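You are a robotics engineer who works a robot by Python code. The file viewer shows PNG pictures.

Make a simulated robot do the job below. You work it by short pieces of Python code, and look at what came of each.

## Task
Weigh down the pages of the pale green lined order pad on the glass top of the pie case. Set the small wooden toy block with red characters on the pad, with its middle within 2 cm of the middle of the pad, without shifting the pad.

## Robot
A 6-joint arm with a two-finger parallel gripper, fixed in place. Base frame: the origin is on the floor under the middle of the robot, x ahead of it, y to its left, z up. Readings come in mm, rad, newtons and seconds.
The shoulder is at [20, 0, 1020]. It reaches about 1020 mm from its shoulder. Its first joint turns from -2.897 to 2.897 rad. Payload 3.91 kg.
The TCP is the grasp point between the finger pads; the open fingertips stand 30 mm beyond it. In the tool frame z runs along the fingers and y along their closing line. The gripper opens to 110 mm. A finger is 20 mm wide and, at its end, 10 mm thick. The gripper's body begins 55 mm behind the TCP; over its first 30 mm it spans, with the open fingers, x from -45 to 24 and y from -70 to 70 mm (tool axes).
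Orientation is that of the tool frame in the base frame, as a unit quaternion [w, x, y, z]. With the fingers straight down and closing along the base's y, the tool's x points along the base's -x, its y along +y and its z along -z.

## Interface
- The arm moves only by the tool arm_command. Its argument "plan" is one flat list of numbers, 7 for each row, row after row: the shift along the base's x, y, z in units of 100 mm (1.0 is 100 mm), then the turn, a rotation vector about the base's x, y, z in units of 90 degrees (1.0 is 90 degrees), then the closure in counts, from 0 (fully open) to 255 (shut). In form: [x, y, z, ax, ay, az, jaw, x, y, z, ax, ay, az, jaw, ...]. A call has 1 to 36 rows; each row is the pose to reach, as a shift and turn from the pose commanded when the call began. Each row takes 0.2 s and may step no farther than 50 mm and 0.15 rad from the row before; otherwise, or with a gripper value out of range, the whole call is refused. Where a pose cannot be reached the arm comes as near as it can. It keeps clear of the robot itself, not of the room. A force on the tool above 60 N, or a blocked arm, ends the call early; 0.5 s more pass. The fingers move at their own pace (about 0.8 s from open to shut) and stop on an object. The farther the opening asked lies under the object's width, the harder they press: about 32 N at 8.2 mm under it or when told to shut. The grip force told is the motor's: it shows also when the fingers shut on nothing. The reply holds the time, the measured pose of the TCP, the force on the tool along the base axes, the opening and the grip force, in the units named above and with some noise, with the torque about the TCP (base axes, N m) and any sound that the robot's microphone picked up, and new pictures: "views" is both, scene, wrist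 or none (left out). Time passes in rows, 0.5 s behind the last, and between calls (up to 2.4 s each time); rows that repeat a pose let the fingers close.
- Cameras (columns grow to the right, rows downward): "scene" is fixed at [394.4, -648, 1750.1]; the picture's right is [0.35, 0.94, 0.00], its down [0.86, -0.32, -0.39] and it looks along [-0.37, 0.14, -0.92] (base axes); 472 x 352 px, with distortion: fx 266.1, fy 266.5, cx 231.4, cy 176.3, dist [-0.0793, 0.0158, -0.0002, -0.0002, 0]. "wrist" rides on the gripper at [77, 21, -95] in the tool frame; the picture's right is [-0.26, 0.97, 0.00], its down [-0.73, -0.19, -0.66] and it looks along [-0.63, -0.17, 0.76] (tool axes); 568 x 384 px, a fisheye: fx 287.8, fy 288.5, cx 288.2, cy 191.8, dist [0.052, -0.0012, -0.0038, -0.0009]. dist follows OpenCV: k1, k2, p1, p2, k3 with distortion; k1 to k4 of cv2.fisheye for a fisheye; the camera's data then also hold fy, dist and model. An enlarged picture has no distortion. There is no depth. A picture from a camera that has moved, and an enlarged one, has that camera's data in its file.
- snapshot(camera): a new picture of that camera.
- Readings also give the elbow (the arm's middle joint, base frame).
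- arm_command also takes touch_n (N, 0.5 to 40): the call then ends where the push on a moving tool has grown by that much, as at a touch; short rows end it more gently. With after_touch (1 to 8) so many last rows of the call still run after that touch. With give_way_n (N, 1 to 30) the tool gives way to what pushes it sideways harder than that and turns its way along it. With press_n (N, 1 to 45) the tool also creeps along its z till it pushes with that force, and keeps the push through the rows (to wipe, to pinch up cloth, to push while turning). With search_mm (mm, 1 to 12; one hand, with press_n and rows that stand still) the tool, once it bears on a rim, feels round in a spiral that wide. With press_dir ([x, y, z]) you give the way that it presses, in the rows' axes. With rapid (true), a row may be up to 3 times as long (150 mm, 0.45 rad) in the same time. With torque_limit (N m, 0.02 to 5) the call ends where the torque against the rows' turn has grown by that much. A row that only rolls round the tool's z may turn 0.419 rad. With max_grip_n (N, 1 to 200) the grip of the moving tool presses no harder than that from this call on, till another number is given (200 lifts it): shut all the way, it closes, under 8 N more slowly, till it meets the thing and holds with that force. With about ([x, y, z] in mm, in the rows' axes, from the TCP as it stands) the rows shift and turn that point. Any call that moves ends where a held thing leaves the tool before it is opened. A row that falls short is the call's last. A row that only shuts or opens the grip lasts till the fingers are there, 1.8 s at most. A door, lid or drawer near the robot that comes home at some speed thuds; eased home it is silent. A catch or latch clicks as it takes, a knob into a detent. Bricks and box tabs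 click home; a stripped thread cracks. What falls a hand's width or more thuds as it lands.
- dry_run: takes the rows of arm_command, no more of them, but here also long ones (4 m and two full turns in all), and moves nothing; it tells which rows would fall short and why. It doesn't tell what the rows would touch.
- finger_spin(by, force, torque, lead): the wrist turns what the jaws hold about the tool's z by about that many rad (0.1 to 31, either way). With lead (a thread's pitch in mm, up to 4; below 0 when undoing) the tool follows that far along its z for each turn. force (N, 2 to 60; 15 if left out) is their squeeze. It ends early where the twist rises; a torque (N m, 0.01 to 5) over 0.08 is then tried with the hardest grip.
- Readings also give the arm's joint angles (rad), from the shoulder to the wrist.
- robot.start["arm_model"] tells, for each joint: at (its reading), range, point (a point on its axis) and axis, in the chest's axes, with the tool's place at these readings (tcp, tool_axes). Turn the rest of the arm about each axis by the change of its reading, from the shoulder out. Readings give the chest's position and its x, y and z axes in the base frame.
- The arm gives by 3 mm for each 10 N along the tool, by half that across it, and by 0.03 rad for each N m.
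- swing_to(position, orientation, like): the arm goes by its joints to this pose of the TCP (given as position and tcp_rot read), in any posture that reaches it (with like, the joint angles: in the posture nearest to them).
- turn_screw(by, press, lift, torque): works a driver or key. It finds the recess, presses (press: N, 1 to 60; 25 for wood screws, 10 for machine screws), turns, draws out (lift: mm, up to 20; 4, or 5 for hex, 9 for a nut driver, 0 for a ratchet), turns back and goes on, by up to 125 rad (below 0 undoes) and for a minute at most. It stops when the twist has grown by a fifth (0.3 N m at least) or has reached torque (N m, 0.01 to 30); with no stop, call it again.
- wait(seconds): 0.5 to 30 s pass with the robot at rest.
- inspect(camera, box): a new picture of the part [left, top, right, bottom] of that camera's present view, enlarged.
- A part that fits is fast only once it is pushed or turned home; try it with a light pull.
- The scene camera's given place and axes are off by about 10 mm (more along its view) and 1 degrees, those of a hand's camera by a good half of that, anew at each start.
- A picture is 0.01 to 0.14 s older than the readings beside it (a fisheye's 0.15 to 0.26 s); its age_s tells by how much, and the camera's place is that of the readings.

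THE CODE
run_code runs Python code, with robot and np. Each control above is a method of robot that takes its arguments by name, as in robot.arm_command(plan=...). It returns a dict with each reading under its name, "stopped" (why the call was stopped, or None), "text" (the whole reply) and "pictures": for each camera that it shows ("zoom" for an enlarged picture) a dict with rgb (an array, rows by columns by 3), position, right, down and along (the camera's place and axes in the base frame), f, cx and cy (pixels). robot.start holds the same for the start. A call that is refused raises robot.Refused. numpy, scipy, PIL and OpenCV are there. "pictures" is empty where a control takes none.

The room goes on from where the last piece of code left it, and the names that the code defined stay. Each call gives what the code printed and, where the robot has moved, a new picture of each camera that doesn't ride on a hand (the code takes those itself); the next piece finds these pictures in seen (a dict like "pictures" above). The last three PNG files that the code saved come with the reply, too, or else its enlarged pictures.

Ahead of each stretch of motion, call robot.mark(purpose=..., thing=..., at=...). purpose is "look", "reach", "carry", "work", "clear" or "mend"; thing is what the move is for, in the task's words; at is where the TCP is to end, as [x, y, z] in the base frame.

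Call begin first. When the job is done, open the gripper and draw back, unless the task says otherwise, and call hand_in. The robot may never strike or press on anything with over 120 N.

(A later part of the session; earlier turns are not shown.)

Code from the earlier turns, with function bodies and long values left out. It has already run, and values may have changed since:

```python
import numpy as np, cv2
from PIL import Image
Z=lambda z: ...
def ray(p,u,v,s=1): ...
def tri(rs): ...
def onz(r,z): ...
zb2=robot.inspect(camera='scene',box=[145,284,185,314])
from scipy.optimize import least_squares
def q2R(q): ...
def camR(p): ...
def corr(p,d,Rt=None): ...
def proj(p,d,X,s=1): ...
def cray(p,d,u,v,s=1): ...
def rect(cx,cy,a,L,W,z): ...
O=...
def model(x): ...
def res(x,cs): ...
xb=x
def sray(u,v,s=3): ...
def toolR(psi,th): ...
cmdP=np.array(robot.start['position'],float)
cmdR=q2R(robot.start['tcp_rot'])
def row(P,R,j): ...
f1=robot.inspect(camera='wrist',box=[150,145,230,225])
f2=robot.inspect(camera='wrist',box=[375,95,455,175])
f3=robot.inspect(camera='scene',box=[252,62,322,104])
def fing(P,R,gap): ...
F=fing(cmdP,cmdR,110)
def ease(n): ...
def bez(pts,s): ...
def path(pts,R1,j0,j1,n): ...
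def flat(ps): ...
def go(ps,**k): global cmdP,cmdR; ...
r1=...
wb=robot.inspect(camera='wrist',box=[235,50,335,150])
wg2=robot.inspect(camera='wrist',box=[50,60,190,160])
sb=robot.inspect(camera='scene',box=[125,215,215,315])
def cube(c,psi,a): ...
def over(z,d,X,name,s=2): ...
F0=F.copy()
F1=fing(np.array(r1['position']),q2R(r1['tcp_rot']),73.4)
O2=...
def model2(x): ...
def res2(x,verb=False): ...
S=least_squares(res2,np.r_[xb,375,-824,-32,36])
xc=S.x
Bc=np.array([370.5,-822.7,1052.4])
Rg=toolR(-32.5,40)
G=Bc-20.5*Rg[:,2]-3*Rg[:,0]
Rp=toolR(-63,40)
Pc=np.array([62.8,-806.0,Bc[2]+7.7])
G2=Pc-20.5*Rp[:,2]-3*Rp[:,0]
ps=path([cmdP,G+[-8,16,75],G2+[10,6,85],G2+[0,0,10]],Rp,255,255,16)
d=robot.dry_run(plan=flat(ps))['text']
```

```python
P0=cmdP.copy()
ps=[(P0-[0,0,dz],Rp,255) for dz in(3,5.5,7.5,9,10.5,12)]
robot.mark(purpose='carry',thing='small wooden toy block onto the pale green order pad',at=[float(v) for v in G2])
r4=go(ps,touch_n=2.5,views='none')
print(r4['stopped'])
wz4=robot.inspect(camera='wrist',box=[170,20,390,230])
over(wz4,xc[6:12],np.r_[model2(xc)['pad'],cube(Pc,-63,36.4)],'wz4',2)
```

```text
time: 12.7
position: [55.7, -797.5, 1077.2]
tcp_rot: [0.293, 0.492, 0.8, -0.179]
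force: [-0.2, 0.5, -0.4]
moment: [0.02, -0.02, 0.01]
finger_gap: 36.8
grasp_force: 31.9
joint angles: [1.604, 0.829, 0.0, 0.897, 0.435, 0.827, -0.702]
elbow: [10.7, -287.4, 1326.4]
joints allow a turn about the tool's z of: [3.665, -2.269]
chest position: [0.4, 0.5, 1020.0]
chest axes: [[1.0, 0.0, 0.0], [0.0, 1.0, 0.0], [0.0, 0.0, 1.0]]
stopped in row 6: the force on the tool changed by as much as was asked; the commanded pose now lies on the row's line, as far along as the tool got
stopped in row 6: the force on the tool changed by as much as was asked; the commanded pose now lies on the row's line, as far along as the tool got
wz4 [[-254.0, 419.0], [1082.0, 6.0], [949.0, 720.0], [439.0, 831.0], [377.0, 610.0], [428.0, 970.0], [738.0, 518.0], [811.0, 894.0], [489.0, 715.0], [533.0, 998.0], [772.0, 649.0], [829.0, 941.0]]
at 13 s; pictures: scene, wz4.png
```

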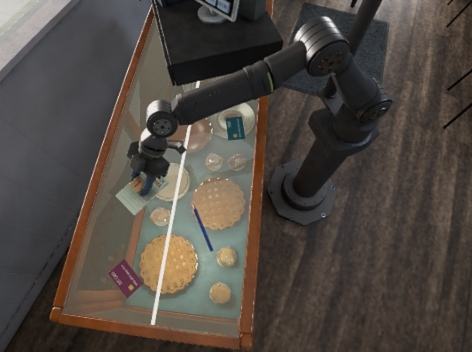

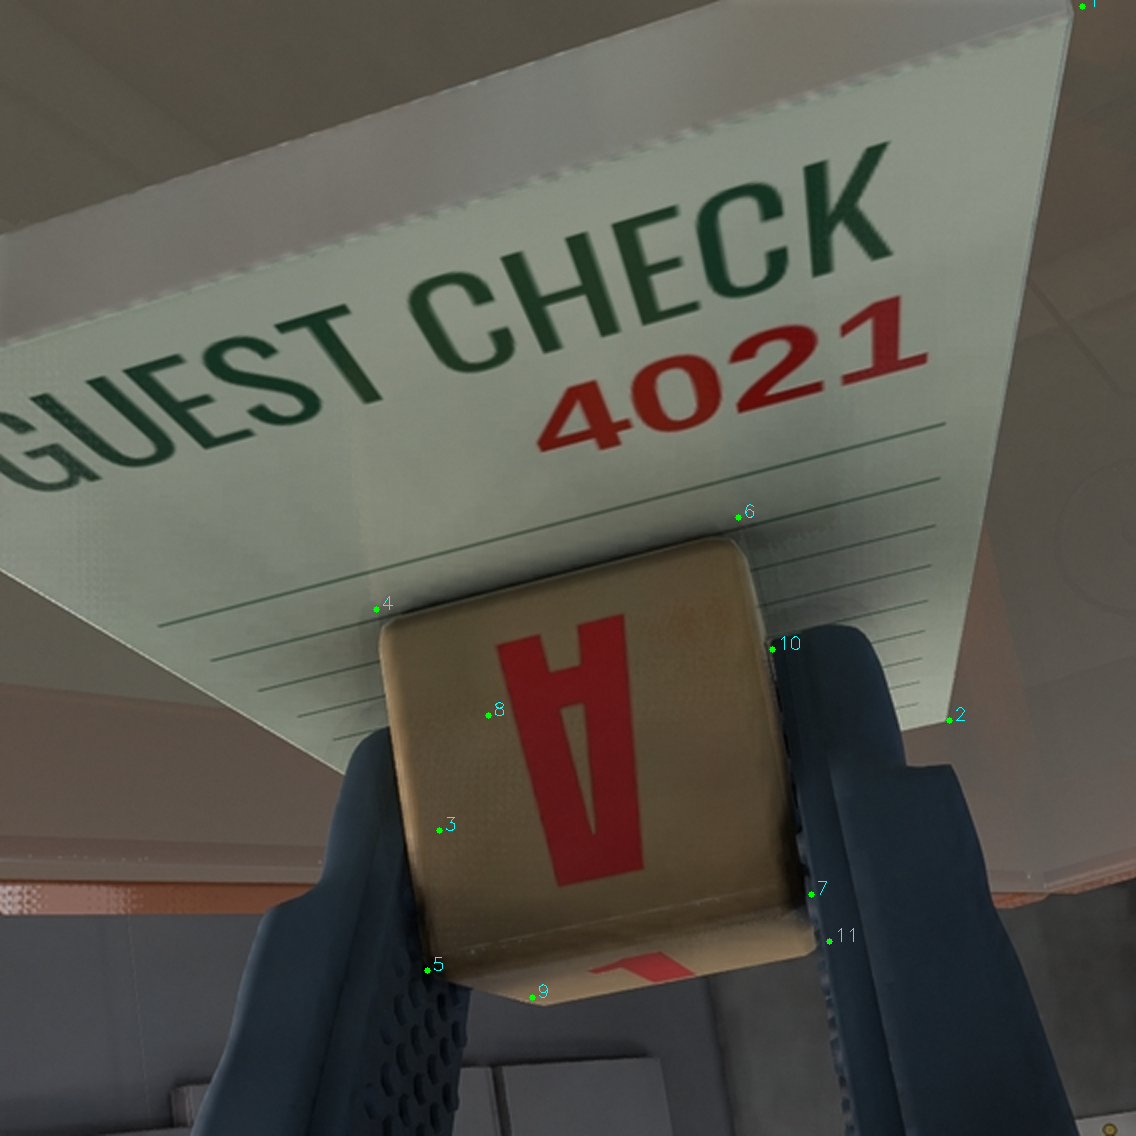

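```python
P0=cmdP.copy();R0=cmdR.copy()
E=P0-110*Rp[:,2]+[0,15,55]
ps=[(P0,R0,110)]+path([P0,P0-60*Rp[:,2]+[0,0,10],E],R0,110,0,9)
d=robot.dry_run(plan=flat(ps))['text'];print(d,E)
if 'every row' in d:
    robot.mark(purpose='clear',thing='small wooden toy block on the order pad',at=[float(v) for v in E])
    r5=go(ps,views='none')
    w5=robot.snapshot(camera='wrist')['pictures']['wrist']
    Image.fromarray(w5['rgb']).resize((1420,960),Image.LANCZOS).save('w5.png')
    sb5=robot.inspect(camera='scene',box=[105,150,185,225])
    over(sb5,xc[:6],np.r_[model2(xc)['pad'],cube(Pc,-63,36.4)],'sb5',3)
    wz5=robot.inspect(camera='wrist',box=[200,0,380,150])
    over(wz5,xc[6:12],np.r_[model2(xc)['pad'],cube(Pc,-63,36.4)],'wz5',2)
```

```text
every row is in reach [  23.6  -719.5  1216.46]
time: 15.6
position: [24.7, -718.8, 1215.7]
tcp_rot: [0.29, 0.494, 0.8, -0.179]
force: [-0.1, -0.6, 0.5]
moment: [-0.01, 0.01, 0.01]
finger_gap: 108.9
grasp_force: 0.1
joint angles: [1.662, 0.578, 0.0, 0.956, 0.407, 1.03, -0.663]
elbow: [0.0, -201.7, 1387.7]
joints allow a turn about the tool's z of: [3.665, -2.269]
chest position: [0.4, 0.5, 1020.0]
chest axes: [[1.0, 0.0, 0.0], [0.0, 1.0, 0.0], [0.0, 0.0, 1.0]]
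sb5 [[784.0, 201.0], [1049.0, 444.0], [555.0, 907.0], [292.0, 638.0], [683.0, 425.0], [626.0, 359.0], [798.0, 533.0], [745.0, 471.0], [550.0, 547.0], [486.0, 485.0], [665.0, 658.0], [605.0, 601.0]]
wz5 [[11.0, 33.0], [679.0, -218.0], [767.0, 513.0], [366.0, 627.0], [330.0, 277.0], [364.0, 490.0], [562.0, 199.0], [603.0, 416.0], [404.0, 437.0], [436.0, 625.0], [607.0, 374.0], [643.0, 565.0]]
at 16 s; pictures: scene, w5.png, sb5.png, wz5.png
```

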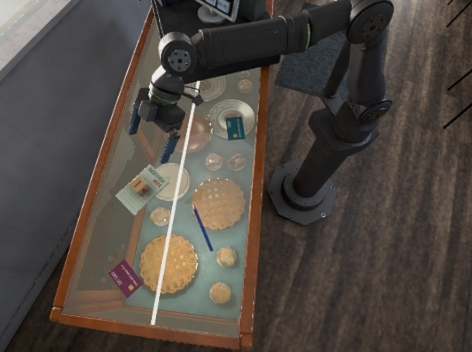

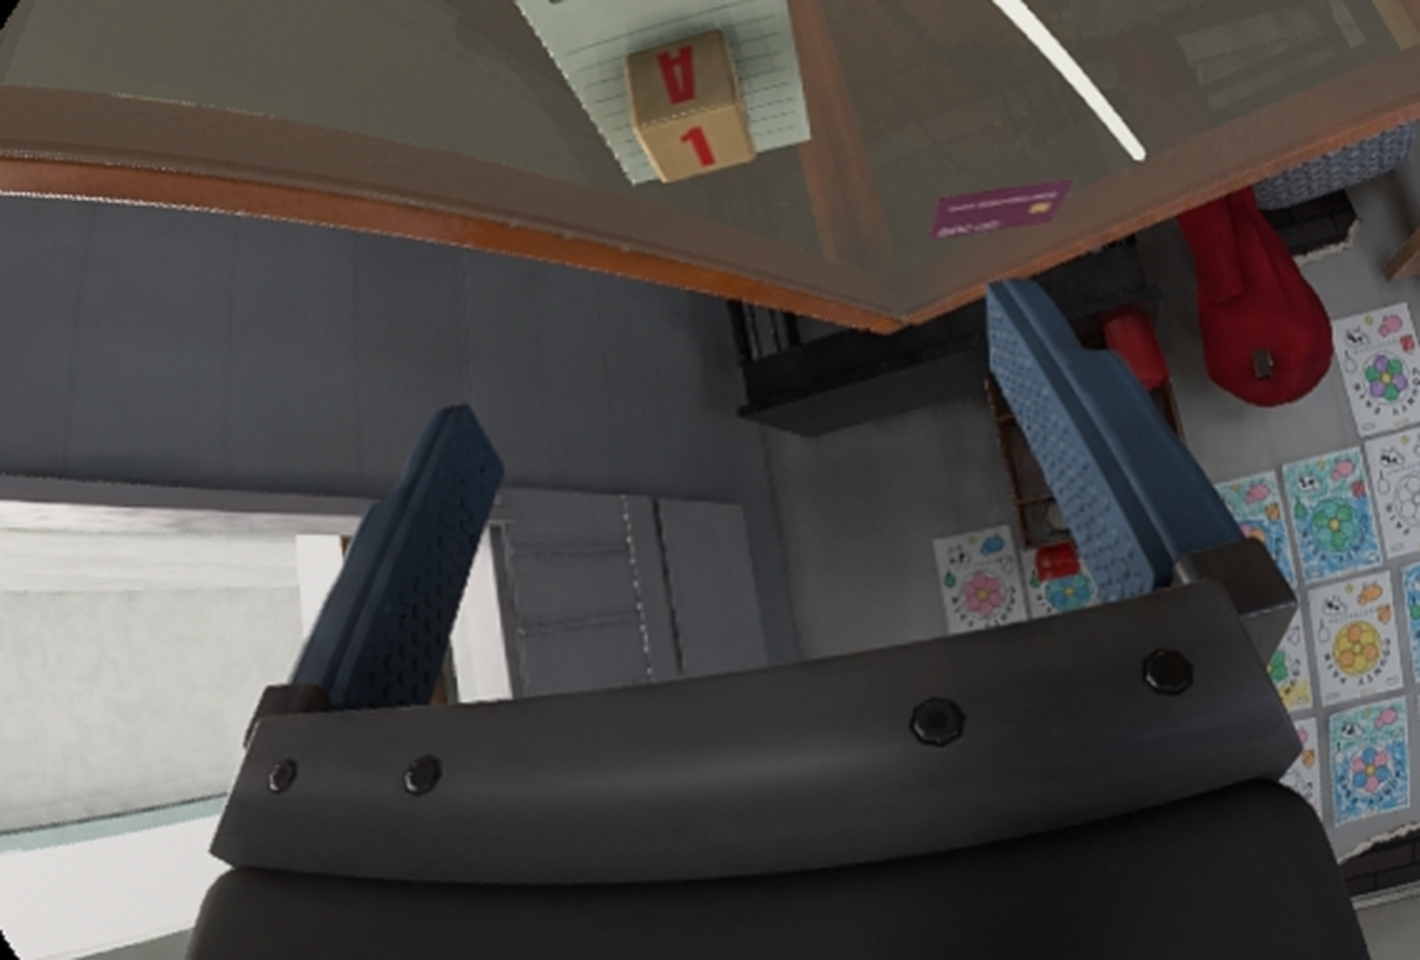

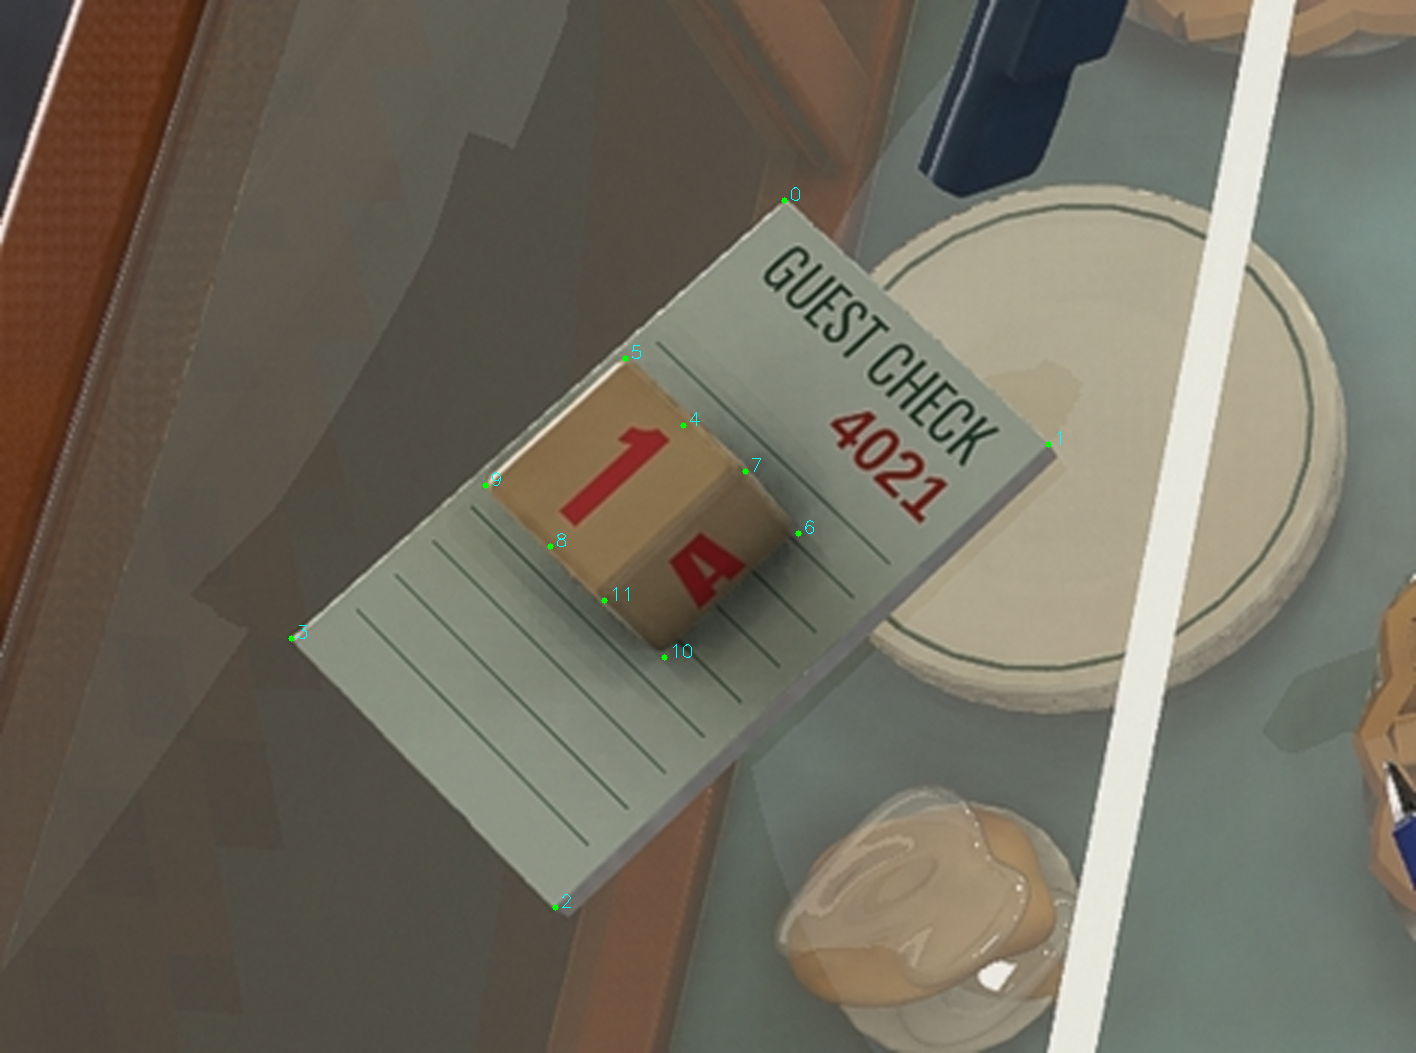

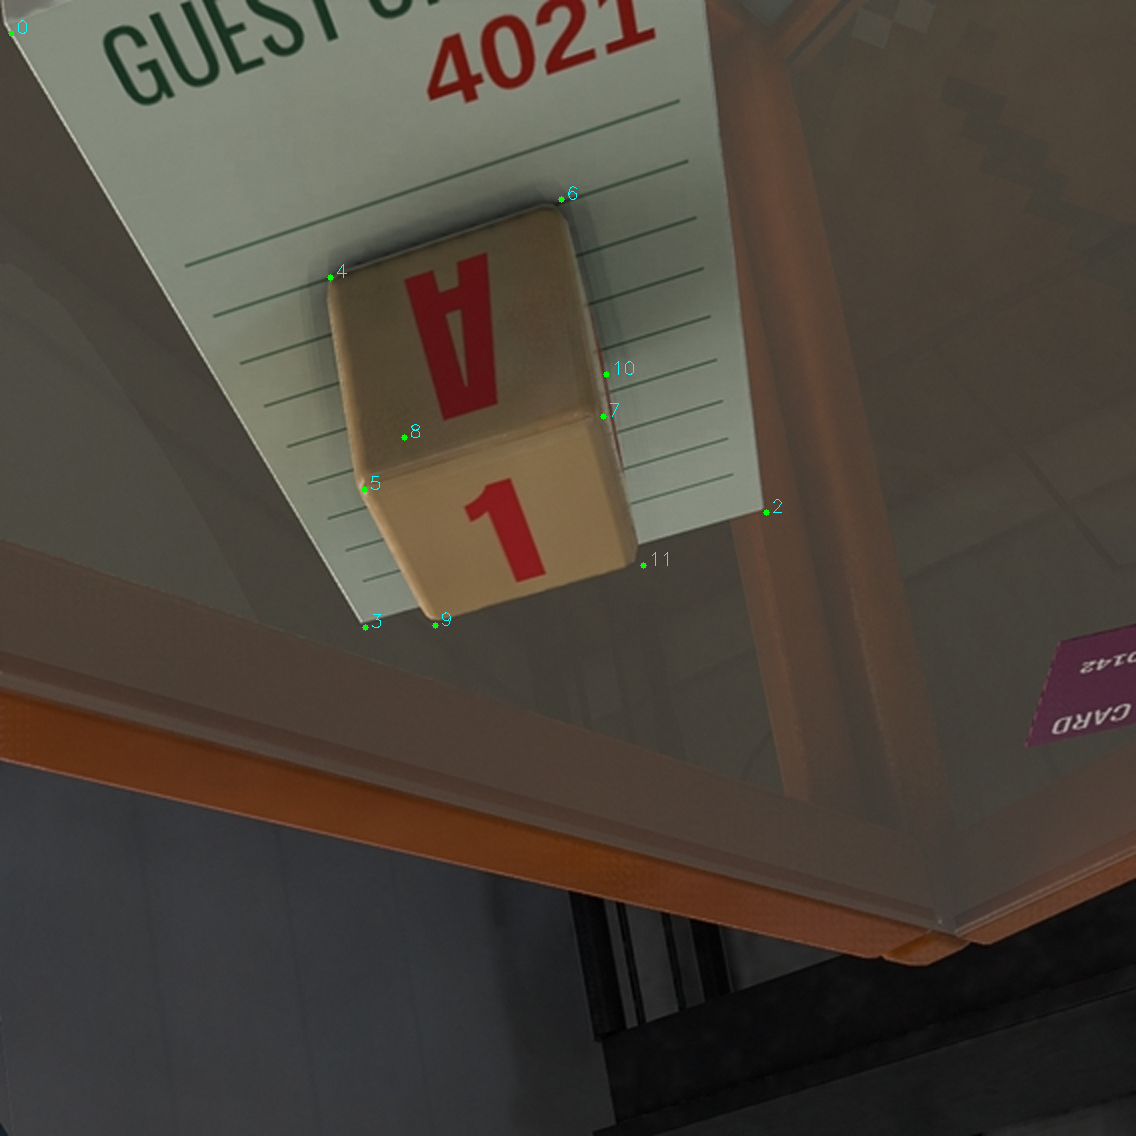

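Request:
hand_in()

```text
Handed in.
```

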